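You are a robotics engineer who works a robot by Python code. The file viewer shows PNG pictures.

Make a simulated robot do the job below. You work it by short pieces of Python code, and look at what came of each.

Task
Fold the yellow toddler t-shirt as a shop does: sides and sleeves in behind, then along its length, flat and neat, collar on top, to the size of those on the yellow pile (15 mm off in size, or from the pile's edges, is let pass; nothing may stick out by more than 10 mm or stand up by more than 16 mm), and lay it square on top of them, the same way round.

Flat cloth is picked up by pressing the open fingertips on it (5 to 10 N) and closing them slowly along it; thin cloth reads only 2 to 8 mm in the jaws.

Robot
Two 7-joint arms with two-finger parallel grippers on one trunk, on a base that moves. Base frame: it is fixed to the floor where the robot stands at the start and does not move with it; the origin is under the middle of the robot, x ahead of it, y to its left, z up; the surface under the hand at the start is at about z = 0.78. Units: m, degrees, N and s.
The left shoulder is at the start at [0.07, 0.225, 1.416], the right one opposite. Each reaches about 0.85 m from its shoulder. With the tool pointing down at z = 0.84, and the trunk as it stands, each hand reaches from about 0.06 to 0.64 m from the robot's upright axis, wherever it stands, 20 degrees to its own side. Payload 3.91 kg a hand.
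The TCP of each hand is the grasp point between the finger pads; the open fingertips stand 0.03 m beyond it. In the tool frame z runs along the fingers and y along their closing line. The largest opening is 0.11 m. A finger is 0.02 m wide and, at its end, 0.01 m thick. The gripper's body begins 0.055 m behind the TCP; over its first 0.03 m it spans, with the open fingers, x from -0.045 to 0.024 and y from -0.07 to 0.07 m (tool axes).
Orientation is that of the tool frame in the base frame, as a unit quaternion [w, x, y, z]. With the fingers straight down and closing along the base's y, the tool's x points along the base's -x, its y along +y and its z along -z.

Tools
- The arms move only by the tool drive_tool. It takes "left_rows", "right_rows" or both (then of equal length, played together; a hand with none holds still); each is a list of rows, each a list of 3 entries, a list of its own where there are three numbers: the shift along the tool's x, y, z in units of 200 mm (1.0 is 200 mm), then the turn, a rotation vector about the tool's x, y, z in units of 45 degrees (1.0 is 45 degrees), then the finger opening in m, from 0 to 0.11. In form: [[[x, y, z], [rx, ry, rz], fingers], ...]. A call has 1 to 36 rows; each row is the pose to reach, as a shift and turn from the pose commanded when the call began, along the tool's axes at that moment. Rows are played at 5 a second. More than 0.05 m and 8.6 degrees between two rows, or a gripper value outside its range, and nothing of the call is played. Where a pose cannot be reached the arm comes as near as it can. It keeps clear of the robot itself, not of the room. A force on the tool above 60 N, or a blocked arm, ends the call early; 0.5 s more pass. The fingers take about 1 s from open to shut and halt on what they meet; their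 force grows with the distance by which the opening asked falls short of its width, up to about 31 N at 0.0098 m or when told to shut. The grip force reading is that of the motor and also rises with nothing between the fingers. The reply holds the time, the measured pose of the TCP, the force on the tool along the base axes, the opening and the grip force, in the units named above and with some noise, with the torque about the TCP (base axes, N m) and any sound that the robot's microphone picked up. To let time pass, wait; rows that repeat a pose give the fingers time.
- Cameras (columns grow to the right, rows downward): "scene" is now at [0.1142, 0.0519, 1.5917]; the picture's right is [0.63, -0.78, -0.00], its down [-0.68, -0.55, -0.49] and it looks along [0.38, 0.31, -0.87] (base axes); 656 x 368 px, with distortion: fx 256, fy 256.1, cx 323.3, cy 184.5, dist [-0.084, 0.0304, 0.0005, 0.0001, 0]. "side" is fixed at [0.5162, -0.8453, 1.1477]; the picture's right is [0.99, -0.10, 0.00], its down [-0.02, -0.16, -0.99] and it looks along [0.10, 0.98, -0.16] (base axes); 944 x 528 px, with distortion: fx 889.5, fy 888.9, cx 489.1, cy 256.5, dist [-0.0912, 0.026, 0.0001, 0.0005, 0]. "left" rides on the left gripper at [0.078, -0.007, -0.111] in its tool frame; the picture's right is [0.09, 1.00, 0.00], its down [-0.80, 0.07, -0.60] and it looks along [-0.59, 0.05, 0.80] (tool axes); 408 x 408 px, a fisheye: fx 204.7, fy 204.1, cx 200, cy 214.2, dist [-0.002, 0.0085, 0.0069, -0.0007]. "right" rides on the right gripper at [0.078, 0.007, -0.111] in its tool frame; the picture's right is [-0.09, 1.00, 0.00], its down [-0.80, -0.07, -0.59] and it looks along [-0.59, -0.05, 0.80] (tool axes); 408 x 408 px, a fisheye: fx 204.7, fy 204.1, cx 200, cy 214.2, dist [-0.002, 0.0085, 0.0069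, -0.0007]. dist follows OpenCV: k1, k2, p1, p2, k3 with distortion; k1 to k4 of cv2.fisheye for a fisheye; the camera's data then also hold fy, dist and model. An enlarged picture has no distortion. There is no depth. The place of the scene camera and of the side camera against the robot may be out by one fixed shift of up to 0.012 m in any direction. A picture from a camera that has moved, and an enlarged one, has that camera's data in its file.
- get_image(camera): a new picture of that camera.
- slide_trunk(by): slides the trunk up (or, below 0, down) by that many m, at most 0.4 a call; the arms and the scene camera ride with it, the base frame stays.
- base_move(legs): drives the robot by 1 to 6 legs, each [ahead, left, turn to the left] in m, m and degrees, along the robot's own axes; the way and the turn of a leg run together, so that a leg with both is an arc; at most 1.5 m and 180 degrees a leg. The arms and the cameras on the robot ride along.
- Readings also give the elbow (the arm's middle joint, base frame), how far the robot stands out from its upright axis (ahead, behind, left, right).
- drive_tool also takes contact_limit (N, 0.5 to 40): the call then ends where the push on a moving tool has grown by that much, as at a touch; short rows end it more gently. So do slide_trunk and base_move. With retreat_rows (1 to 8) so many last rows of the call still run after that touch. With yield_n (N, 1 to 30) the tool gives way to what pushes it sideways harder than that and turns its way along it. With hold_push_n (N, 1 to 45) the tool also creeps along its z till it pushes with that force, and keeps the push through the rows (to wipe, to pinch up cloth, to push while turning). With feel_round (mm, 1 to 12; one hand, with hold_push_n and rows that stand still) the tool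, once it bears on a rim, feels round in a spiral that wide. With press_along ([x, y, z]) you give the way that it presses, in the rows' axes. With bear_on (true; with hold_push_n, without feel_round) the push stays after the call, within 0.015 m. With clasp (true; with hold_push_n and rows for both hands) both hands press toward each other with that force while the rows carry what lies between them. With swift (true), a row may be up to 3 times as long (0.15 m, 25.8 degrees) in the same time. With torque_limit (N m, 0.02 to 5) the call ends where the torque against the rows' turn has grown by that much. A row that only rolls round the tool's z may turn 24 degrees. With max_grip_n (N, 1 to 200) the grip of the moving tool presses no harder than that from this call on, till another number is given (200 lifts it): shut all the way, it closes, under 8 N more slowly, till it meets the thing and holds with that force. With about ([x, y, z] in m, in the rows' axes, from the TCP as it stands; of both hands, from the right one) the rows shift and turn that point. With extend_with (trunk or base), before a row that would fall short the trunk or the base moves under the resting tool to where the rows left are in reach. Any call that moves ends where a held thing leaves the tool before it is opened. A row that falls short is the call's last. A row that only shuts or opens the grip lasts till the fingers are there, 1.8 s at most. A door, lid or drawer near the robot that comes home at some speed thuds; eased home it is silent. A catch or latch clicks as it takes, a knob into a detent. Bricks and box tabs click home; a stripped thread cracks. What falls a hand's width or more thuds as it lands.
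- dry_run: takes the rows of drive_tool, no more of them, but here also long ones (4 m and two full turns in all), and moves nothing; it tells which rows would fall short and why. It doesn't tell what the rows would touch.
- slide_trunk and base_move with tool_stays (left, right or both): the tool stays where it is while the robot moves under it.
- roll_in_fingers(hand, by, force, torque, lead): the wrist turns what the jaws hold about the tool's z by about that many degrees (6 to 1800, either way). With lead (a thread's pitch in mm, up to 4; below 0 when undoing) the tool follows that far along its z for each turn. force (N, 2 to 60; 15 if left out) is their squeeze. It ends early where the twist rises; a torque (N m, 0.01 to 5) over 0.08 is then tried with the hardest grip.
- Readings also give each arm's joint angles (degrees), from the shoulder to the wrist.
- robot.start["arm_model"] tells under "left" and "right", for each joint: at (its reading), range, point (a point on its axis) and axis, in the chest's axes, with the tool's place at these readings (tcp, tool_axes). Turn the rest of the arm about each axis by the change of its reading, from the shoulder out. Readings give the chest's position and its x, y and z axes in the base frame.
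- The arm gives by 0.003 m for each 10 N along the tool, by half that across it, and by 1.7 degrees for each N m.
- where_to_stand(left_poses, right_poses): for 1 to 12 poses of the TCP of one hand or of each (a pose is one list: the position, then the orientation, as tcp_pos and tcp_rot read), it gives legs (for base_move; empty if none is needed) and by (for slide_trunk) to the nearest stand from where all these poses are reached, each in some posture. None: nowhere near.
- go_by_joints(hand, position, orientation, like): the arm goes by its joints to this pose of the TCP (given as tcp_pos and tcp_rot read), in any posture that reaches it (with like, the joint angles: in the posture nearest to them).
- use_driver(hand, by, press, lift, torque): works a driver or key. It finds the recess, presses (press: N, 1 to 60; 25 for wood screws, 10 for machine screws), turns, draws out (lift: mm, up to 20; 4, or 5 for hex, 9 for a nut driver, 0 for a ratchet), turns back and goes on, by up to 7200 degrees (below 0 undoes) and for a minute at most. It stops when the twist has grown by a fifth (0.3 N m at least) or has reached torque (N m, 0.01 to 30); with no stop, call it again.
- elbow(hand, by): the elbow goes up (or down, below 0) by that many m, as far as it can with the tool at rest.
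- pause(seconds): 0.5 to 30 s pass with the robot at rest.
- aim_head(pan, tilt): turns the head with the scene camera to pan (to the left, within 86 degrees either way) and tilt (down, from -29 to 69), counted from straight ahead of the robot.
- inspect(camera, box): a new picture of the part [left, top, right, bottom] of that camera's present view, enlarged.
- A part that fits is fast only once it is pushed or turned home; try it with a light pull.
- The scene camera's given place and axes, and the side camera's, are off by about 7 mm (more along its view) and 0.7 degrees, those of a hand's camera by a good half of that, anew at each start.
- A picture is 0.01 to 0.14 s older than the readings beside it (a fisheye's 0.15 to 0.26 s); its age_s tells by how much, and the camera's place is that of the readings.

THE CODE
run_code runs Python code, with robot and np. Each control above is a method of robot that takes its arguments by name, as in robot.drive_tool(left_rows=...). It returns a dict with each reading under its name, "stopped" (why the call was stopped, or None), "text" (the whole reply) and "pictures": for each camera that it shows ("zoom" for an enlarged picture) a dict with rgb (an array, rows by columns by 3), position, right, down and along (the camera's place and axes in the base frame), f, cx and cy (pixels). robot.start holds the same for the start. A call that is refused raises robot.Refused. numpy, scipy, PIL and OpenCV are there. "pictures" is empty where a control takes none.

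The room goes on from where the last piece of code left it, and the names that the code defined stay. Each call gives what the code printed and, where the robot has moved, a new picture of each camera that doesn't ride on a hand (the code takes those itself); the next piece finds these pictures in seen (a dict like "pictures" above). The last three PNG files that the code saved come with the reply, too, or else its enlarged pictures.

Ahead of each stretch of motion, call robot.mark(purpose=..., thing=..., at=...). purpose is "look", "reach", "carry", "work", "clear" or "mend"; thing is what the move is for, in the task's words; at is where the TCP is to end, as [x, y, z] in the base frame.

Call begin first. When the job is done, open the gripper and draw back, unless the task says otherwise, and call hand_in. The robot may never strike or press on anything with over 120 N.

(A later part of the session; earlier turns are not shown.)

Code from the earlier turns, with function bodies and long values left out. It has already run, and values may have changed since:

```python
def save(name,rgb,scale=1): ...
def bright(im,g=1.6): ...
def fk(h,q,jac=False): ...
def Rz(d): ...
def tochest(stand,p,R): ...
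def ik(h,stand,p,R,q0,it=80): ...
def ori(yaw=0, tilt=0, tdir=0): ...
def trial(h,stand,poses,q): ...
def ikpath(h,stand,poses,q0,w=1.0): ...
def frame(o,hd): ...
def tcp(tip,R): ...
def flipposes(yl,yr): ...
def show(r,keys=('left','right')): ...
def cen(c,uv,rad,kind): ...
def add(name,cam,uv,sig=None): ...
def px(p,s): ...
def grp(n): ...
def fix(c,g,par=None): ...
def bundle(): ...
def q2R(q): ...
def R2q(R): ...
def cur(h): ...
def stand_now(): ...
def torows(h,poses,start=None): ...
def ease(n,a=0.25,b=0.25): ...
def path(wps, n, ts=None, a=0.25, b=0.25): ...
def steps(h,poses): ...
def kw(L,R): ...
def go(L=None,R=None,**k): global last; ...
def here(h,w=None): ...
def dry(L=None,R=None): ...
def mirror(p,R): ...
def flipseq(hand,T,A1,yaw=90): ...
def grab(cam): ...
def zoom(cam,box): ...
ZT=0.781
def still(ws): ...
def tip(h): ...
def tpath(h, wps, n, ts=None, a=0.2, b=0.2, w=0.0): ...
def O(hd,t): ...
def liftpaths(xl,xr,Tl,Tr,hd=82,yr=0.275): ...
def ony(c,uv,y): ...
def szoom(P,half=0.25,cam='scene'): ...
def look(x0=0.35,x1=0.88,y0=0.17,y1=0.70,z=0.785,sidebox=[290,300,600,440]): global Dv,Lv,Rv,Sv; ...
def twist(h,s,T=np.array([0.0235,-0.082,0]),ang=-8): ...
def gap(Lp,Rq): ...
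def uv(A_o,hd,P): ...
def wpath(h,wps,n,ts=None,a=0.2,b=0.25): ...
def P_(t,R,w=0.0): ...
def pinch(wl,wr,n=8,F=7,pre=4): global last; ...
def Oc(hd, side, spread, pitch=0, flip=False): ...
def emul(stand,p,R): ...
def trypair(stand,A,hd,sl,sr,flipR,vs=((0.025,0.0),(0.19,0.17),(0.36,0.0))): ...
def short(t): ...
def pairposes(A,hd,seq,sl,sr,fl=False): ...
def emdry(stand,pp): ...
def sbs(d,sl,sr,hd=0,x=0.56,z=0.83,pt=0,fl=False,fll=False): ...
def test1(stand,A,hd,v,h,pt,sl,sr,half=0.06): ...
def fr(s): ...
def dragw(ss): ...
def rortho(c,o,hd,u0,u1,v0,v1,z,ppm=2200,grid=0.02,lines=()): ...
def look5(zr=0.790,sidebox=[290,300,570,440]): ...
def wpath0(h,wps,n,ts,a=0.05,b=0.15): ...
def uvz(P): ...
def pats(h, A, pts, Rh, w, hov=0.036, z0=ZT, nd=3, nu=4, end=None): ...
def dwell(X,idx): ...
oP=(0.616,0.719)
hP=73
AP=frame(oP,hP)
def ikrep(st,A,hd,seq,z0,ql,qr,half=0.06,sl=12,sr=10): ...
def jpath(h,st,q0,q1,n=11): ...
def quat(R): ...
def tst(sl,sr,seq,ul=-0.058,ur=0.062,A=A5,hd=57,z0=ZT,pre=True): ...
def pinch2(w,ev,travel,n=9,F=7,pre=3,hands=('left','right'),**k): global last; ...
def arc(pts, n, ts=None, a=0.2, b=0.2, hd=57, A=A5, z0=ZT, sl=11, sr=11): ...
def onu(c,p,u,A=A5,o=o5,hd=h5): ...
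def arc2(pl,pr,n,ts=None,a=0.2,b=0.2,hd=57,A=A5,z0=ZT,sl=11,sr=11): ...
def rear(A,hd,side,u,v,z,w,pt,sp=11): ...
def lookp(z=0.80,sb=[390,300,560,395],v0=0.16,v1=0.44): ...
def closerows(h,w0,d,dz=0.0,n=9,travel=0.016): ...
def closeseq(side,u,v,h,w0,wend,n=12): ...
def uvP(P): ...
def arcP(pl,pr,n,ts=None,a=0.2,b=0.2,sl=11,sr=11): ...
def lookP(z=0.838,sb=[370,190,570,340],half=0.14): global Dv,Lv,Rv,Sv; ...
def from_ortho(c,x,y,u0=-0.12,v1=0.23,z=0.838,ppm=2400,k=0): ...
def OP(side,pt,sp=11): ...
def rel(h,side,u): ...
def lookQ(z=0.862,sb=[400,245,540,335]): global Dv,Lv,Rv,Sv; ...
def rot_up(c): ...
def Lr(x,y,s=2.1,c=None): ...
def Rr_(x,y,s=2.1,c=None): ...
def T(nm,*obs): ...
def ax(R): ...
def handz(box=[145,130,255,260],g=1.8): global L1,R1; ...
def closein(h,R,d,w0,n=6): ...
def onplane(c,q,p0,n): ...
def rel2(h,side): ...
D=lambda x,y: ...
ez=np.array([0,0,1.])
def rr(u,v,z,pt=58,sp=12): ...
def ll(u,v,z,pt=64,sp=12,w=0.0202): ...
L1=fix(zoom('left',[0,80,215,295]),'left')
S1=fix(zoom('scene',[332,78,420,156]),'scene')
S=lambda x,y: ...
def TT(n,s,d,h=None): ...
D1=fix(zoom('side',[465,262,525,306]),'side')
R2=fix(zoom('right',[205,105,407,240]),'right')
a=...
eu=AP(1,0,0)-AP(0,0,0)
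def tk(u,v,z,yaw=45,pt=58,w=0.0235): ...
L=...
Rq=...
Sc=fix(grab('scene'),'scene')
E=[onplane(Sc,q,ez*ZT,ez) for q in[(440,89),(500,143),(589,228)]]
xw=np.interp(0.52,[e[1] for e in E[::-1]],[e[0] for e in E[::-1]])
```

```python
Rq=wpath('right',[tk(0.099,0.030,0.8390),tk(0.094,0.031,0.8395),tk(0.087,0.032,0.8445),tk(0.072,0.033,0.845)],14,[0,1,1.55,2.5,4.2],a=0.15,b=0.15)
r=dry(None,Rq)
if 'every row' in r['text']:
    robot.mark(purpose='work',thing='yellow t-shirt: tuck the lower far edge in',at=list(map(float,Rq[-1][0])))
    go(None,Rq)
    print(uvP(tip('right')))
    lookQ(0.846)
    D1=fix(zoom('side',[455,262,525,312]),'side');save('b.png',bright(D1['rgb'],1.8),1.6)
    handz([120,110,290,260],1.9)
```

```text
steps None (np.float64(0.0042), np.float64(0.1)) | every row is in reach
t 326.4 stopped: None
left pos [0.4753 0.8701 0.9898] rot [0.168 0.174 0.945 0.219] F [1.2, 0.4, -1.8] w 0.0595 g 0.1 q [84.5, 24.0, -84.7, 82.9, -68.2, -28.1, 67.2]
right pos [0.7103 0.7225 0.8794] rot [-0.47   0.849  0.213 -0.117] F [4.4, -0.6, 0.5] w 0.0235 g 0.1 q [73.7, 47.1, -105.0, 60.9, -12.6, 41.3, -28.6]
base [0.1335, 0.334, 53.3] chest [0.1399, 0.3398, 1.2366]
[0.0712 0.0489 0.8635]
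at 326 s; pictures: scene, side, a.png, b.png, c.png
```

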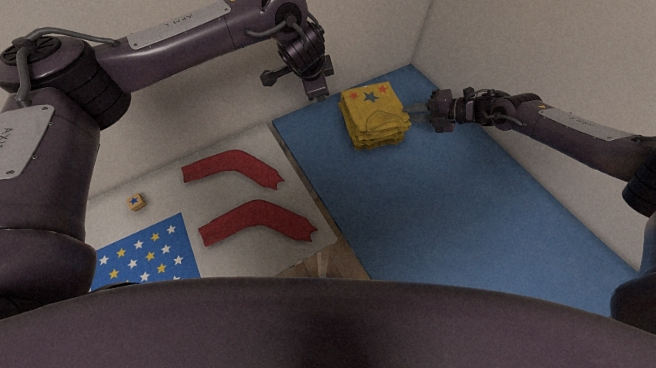

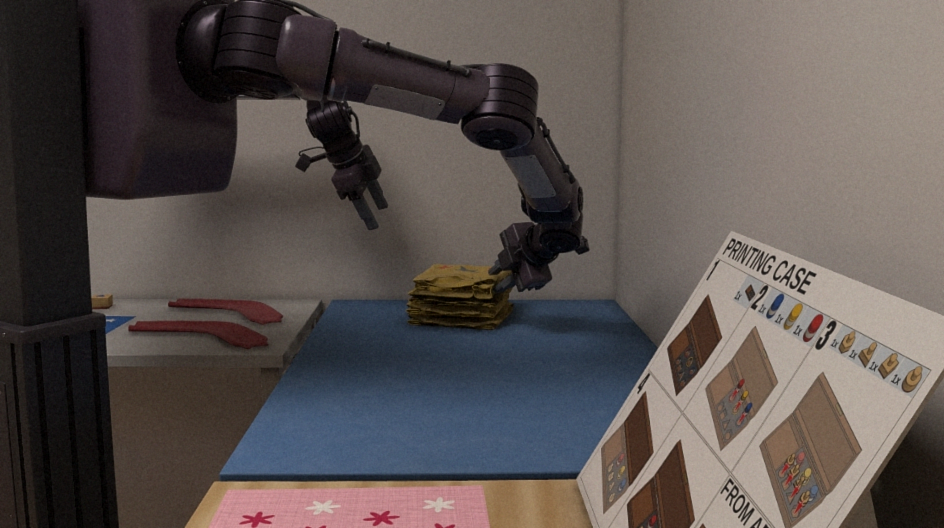

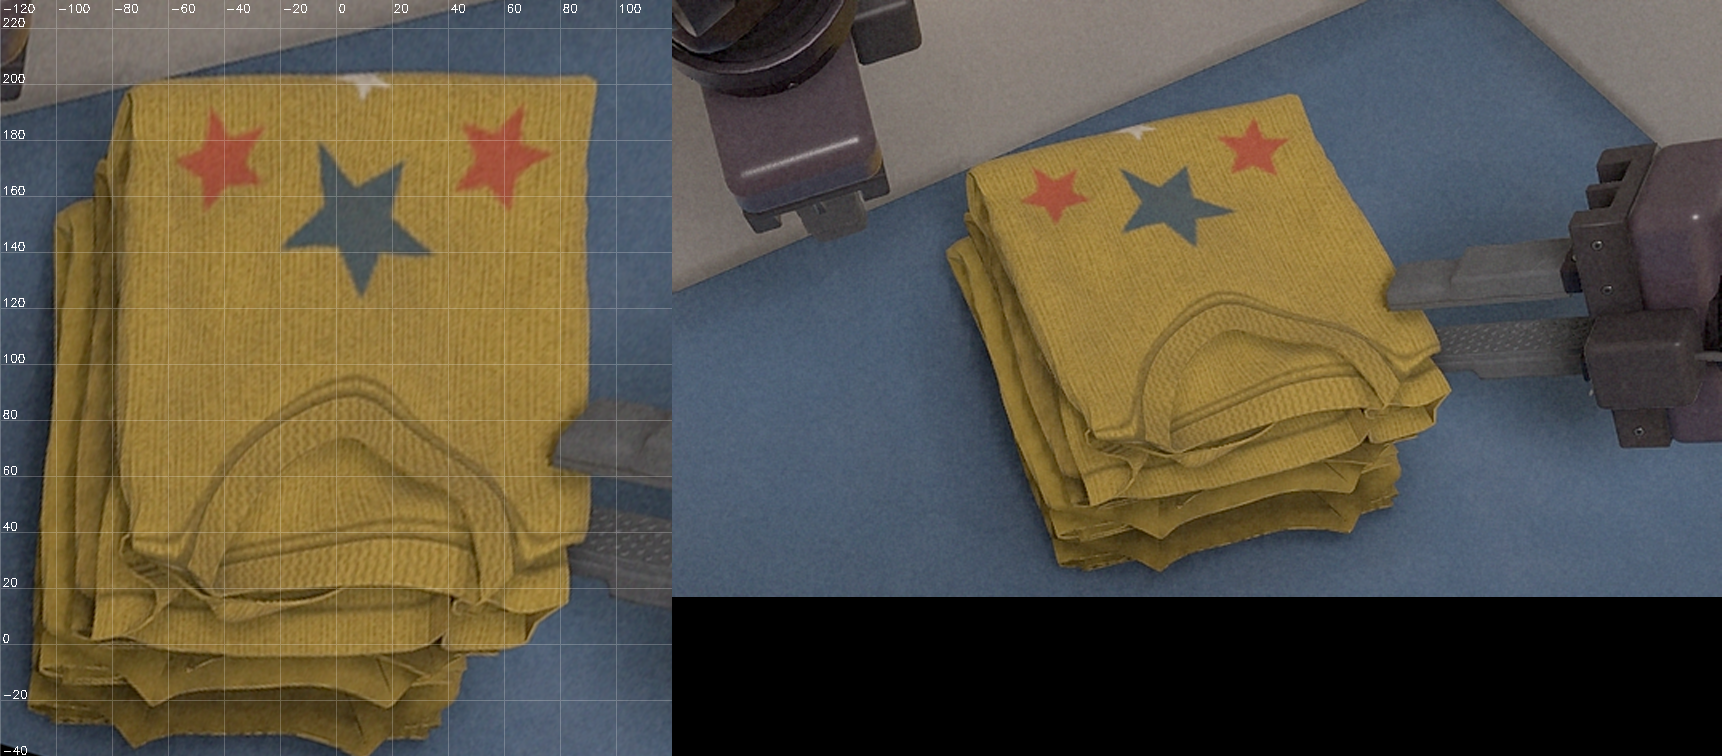

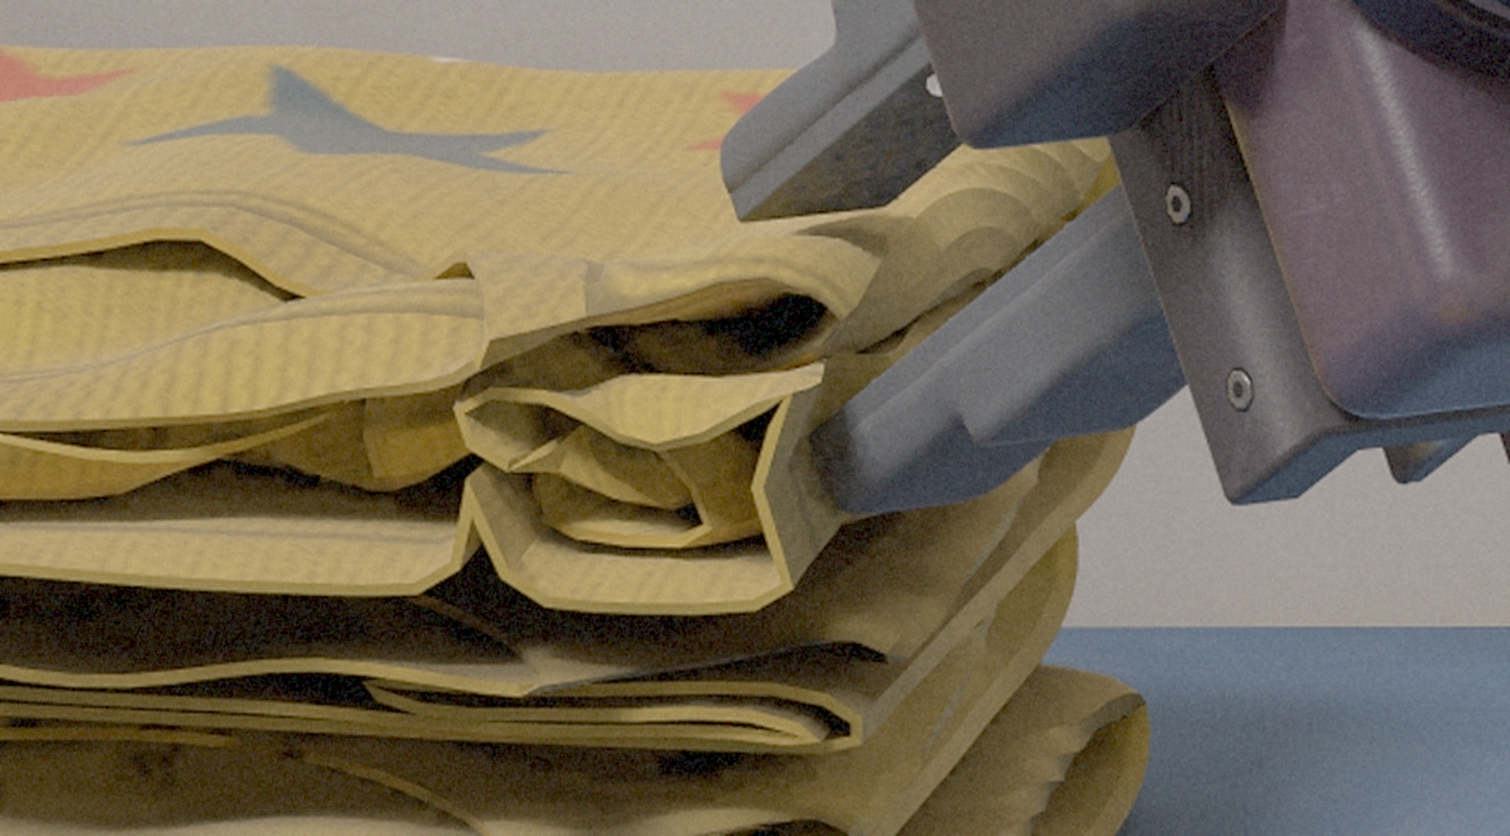

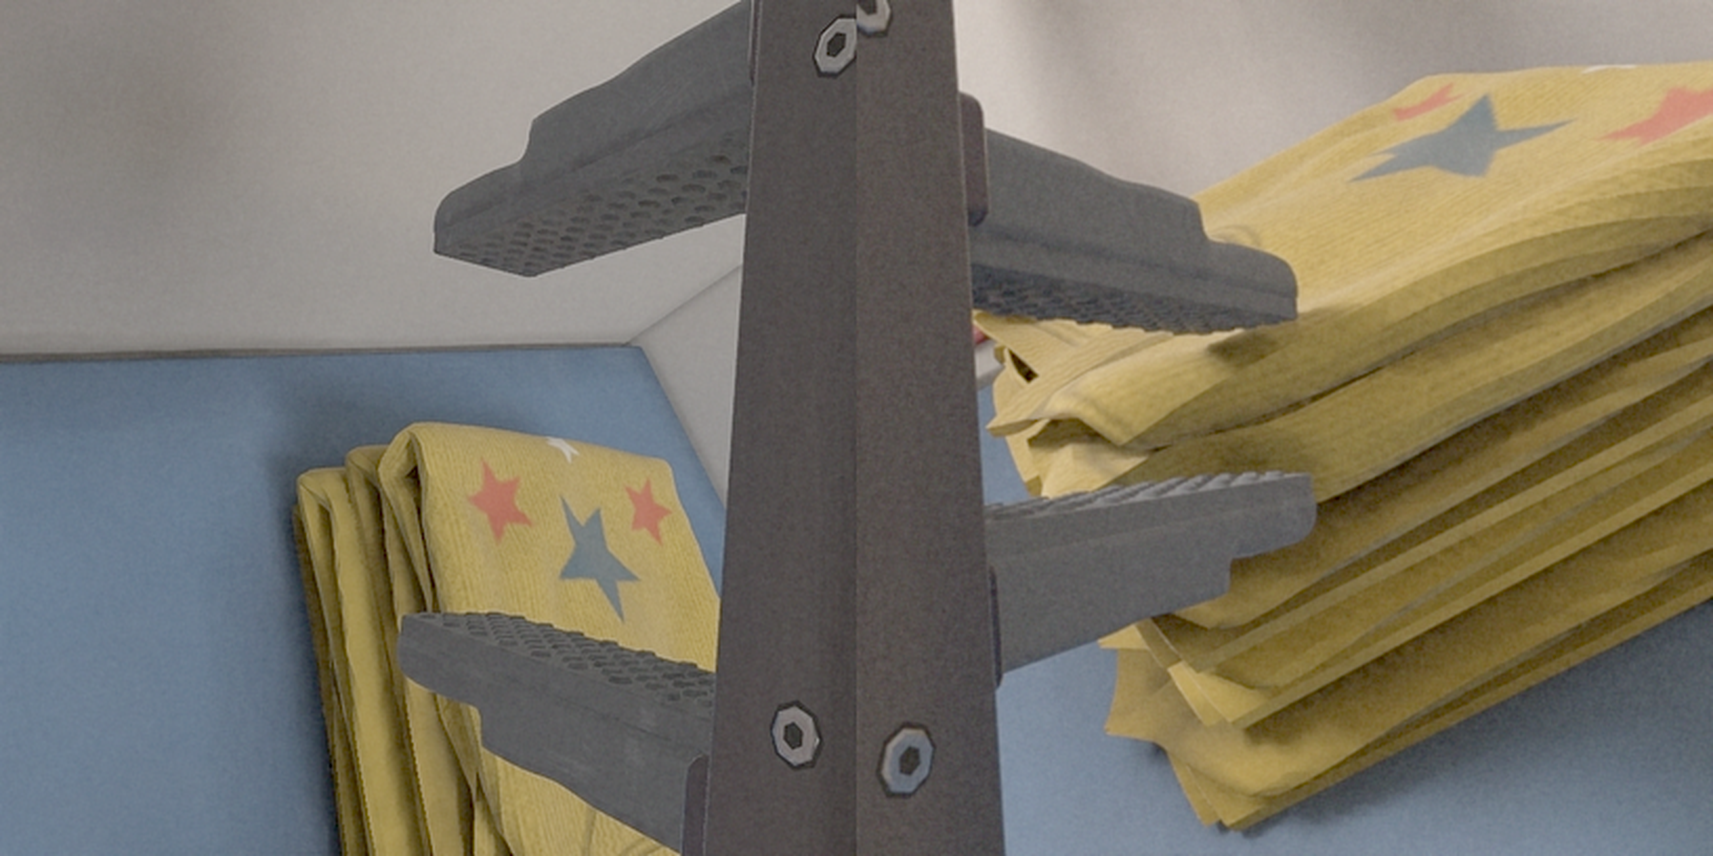

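```python
Rq=wpath('right',[tk(0.0705,0.030,0.8495),tk(0.064,0.026,0.852),tk(0.058,0.023,0.8515),tk(0.057,0.022,0.848)],11,[0,1,2,3,3.8],a=0.15,b=0.2)
r=dry(None,Rq)
if 'every row' in r['text']:
    robot.mark(purpose='work',thing='yellow t-shirt: tuck the lower far edge in',at=list(map(float,Rq[-1][0])))
    go(None,Rq)
    print(uvP(tip('right')))
    lookQ(0.866)
    D1=fix(zoom('side',[455,262,525,312]),'side');save('b.png',bright(D1['rgb'],1.8),1.6)
    handz([120,110,290,260],1.9)
```

```text
steps None (np.float64(0.0035), np.float64(0.1)) | every row is in reach
t 328.8 stopped: None
left pos [0.4754 0.8701 0.9899] rot [0.168 0.174 0.945 0.219] F [1.2, 0.4, -1.7] w 0.0595 g 0.1 q [84.5, 24.0, -84.7, 82.8, -68.2, -28.1, 67.2]
right pos [0.6921 0.7154 0.8821] rot [-0.473  0.847  0.211 -0.121] F [2.1, -1.0, 2.4] w 0.0235 g 0.1 q [73.4, 50.1, -104.3, 67.2, -12.5, 38.2, -28.4]
base [0.1335, 0.334, 53.3] chest [0.1399, 0.3396, 1.2366]
[0.0556 0.0368 0.8664]
at 329 s; pictures: scene, side, a.png, b.png, c.png
```

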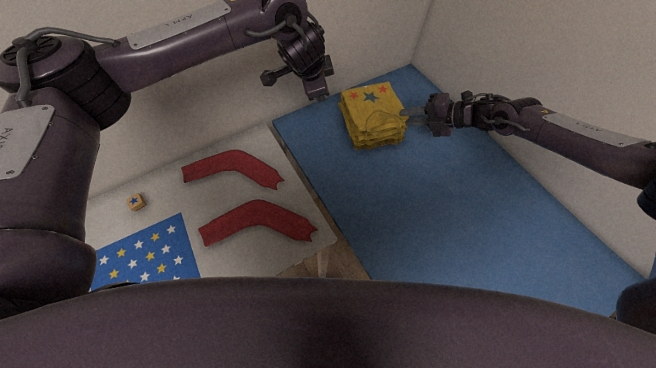

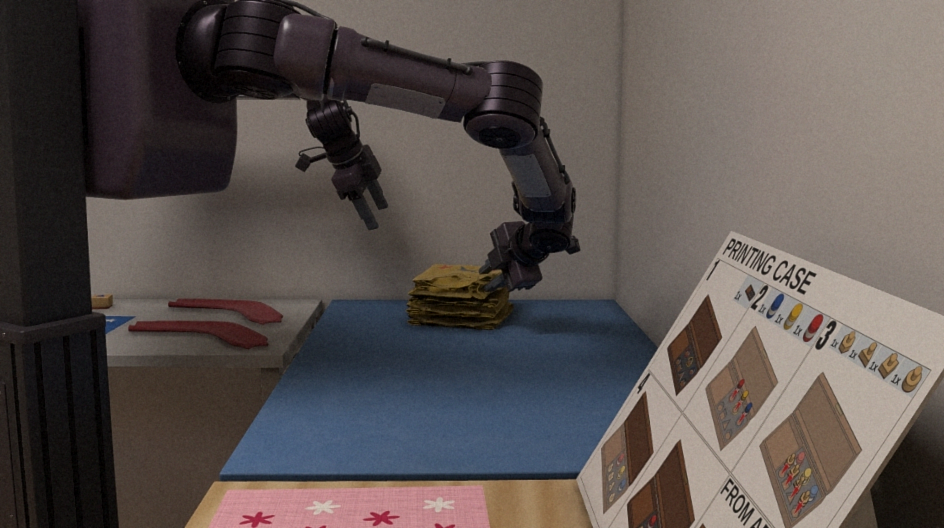

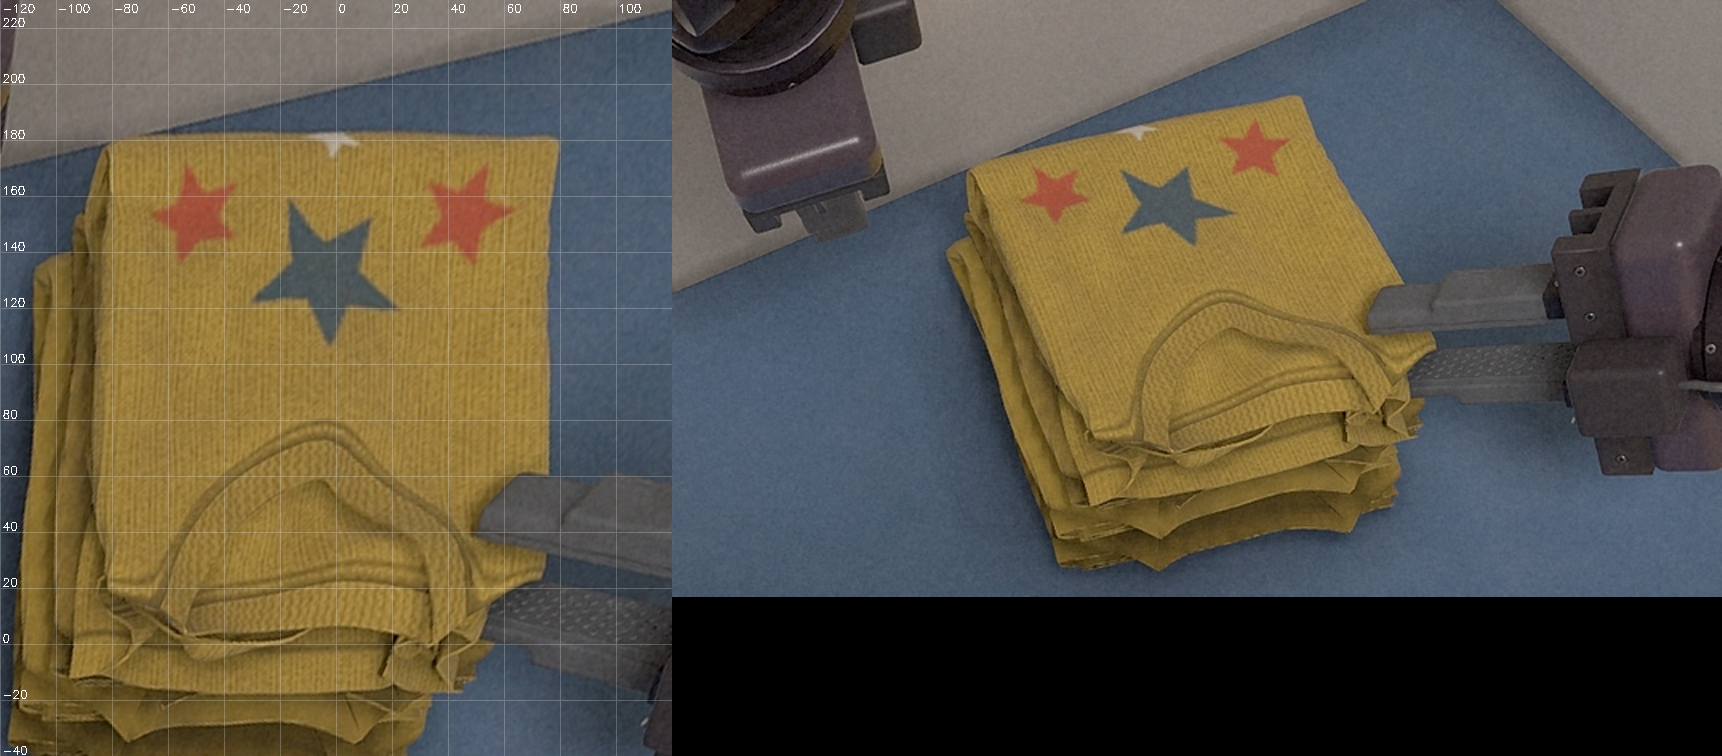

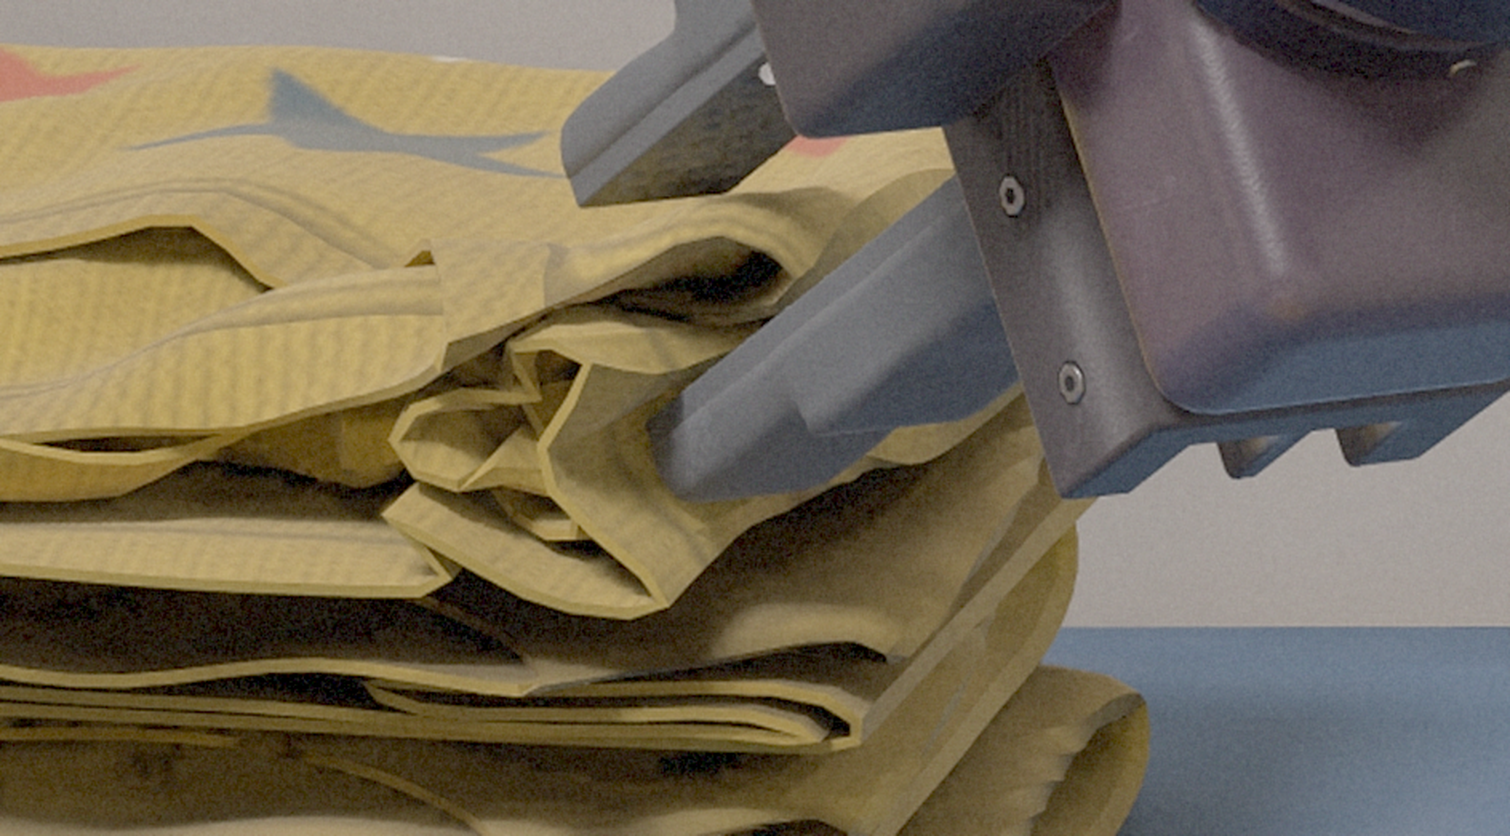

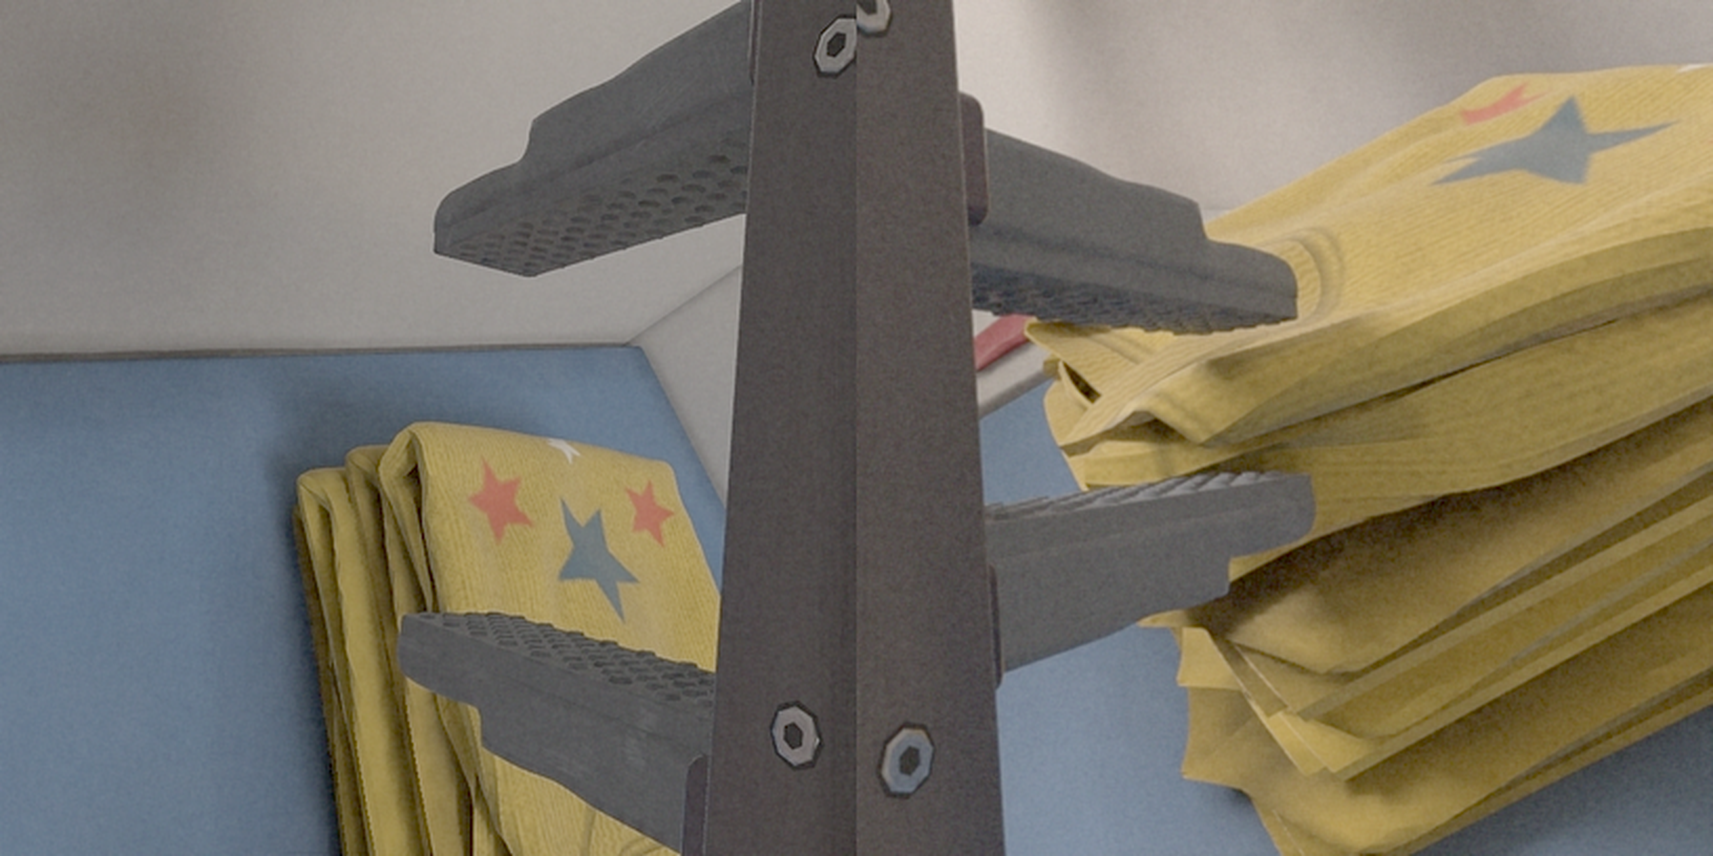

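```python
Rq=wpath('right',[tk(0.060,0.022,0.8505),tk(0.078,0.018,0.8525),tk(0.100,0.012,0.860),tk(0.110,0.010,0.878)],12,[0,0.7,2,3.2,4.2],a=0.2,b=0.2)
r=dry(None,Rq)
if 'every row' in r['text']:
    robot.mark(purpose='clear',thing='yellow t-shirt: draw the finger out of the tuck',at=list(map(float,Rq[-1][0])))
    go(None,Rq)
    print(uvP(tip('right')))
    lookQ(0.866)
    D1=fix(zoom('side',[455,262,525,312]),'side');save('b.png',bright(D1['rgb'],1.8),1.6)
    handz([120,110,290,260],1.9)
```

```text
steps None (np.float64(0.0088), np.float64(0.3)) | every row is in reach
t 331.7 stopped: None
left pos [0.4753 0.8702 0.9898] rot [0.168 0.174 0.945 0.219] F [1.2, 0.4, -1.7] w 0.0595 g 0.0 q [84.5, 24.0, -84.7, 82.8, -68.1, -28.0, 67.2]
right pos [0.7394 0.6888 0.913 ] rot [-0.469  0.849  0.212 -0.118] F [1.8, -1.3, 0.9] w 0.0235 g 0.1 q [77.9, 53.4, -105.5, 63.9, -16.7, 45.0, -30.2]
base [0.1335, 0.334, 53.3] chest [0.1401, 0.3396, 1.2366]
[0.1088 0.0251 0.897 ]
at 332 s; pictures: scene, side, a.png, b.png, c.png
```

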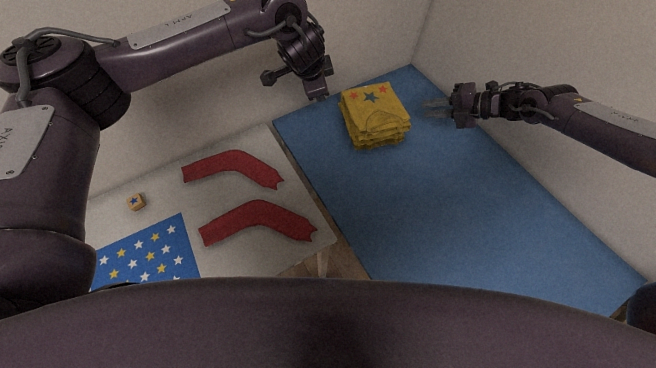

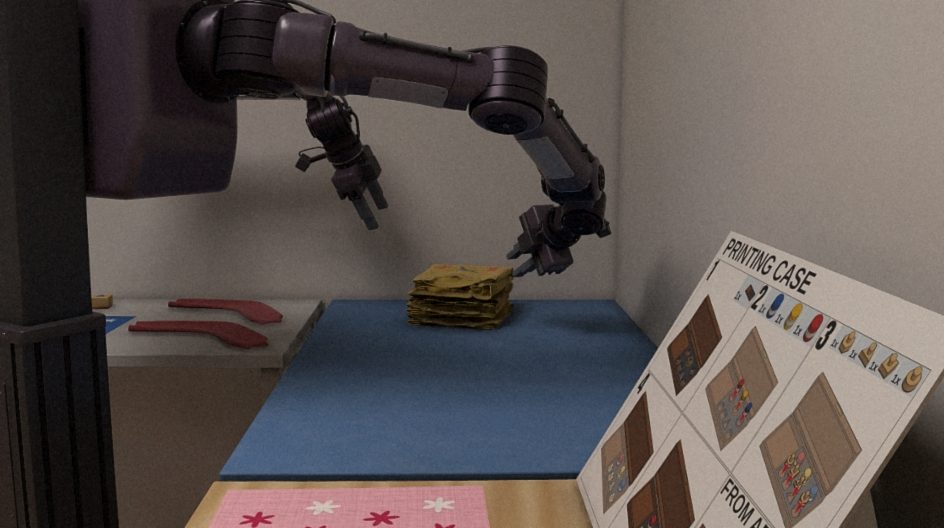

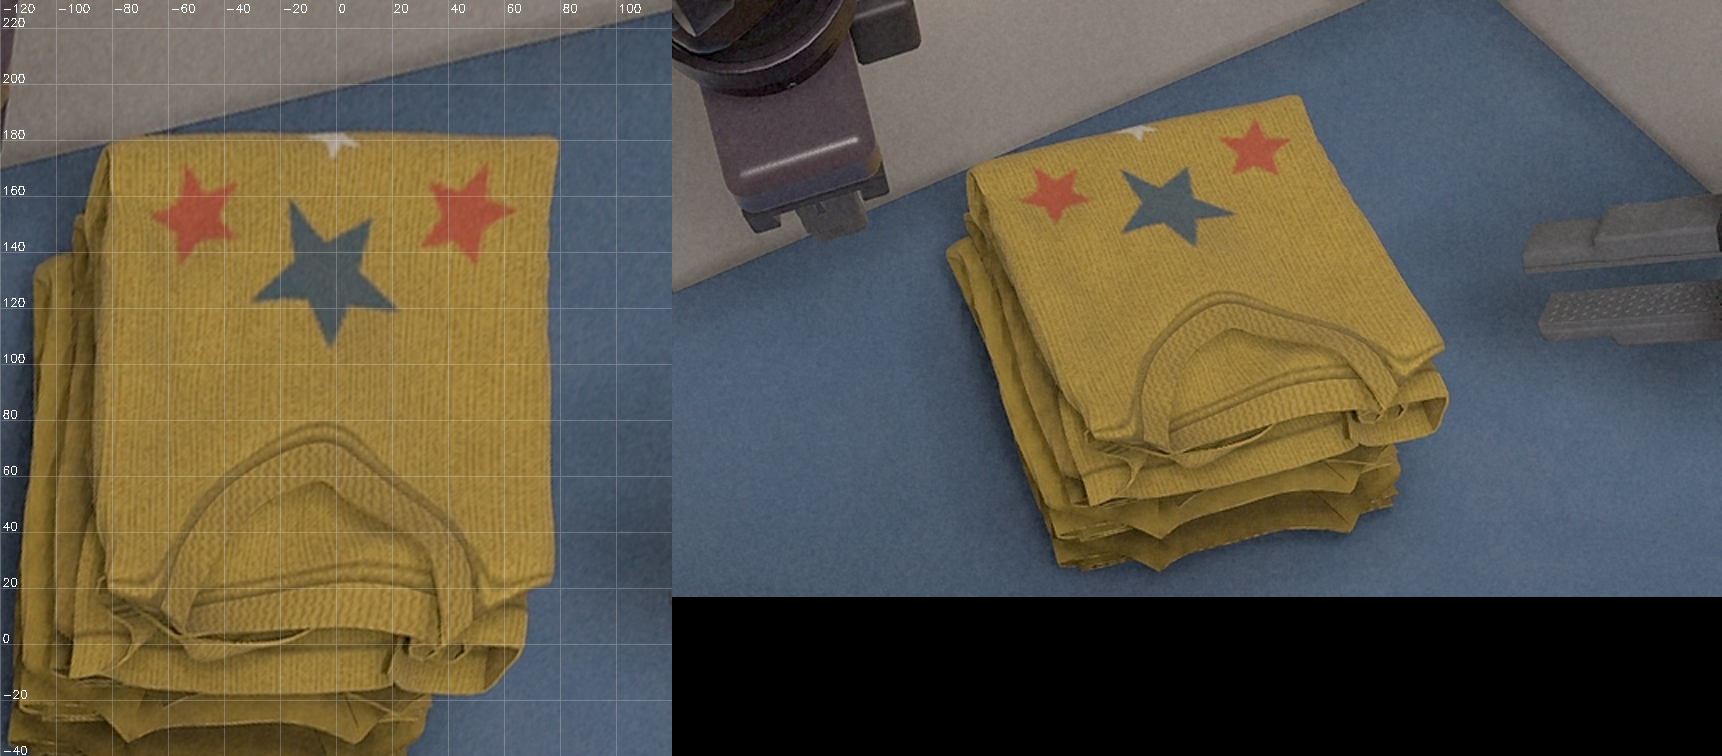

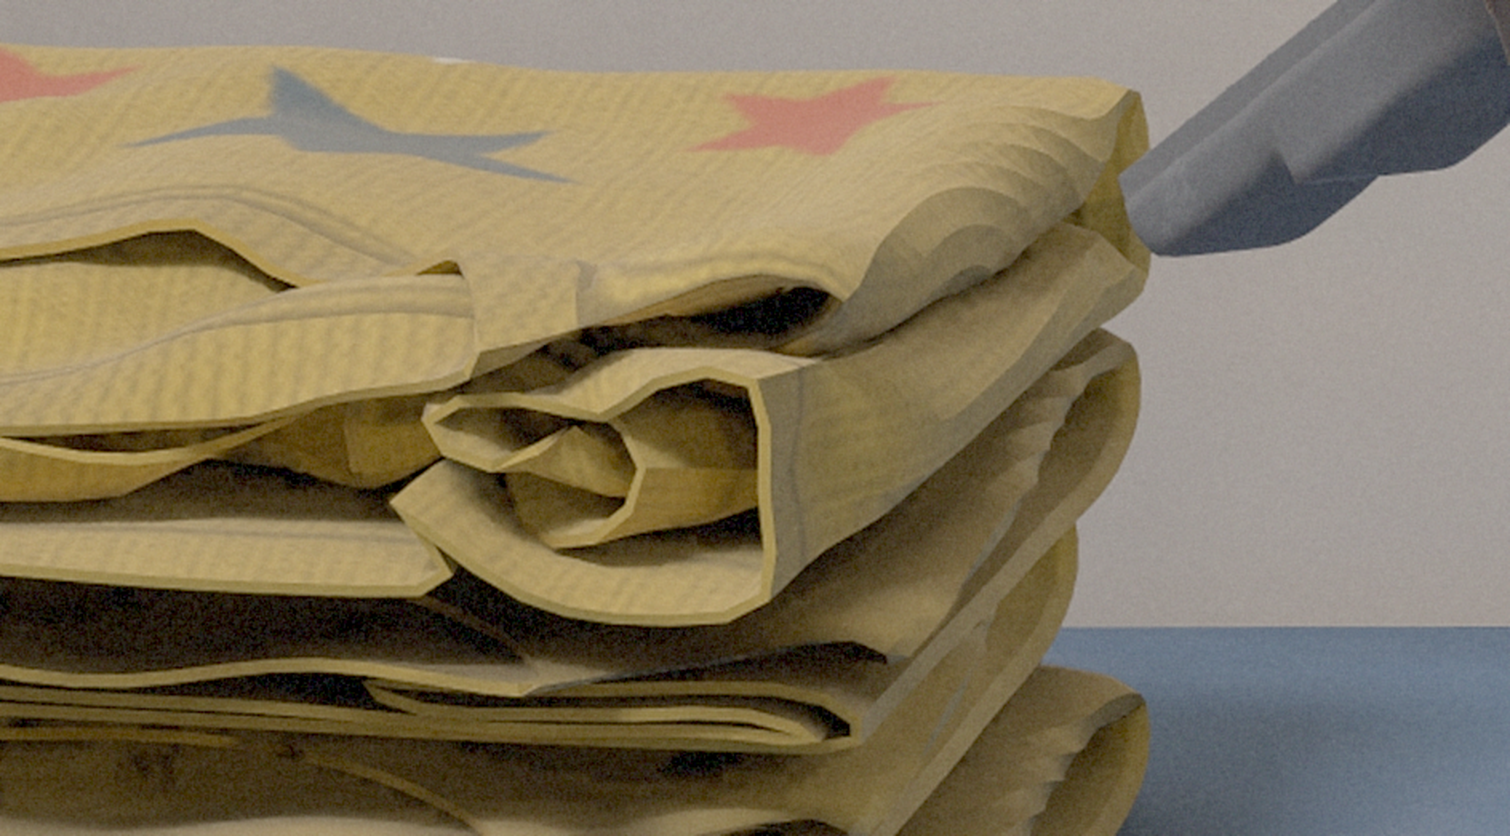

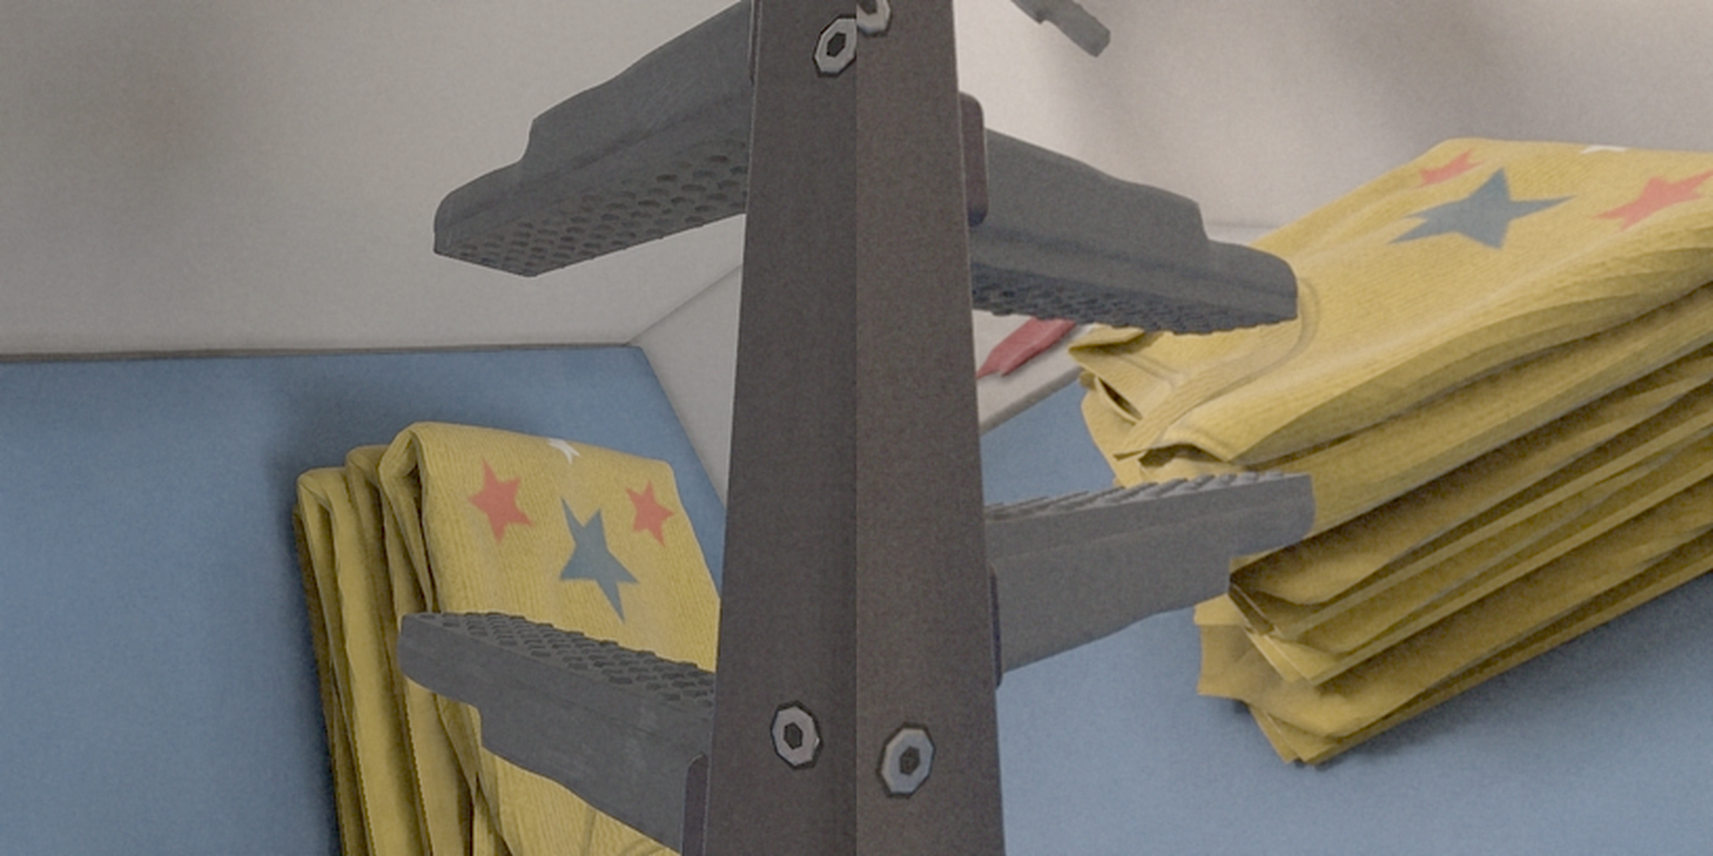

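```python
S1=fix(zoom('scene',[332,78,420,156]),'scene');save('a.png',bright(S1['rgb'],1.5),2.8)
Dv=fix(zoom('side',[400,245,540,335]),'side');save('b.png',bright(Dv['rgb'],1.6),1.5)
D1_=lambda x,y:(D1,px((x,y),1.6))
T('far shoulder',D1_(845,298),Rr_(1232,457))
T('far neck tip',D1_(470,372),Rr_(1117,449))
T('collar seam',D1_(580,262),Rr_(1195,405))
T('near neck tip',D(313,305),Rr_(1069,347))
```

```text
far shoulder [0.0736 0.0235 0.8705] [0.0007 0.0007]
far neck tip [0.0366 0.0035 0.8656] [0.0004 0.0004]
collar seam [0.0446 0.0251 0.8726] [0.0011 0.0011]
near neck tip [-0.0526  0.0079  0.8681] [0.0006 0.0006]
at 332 s; pictures: a.png, b.png
```

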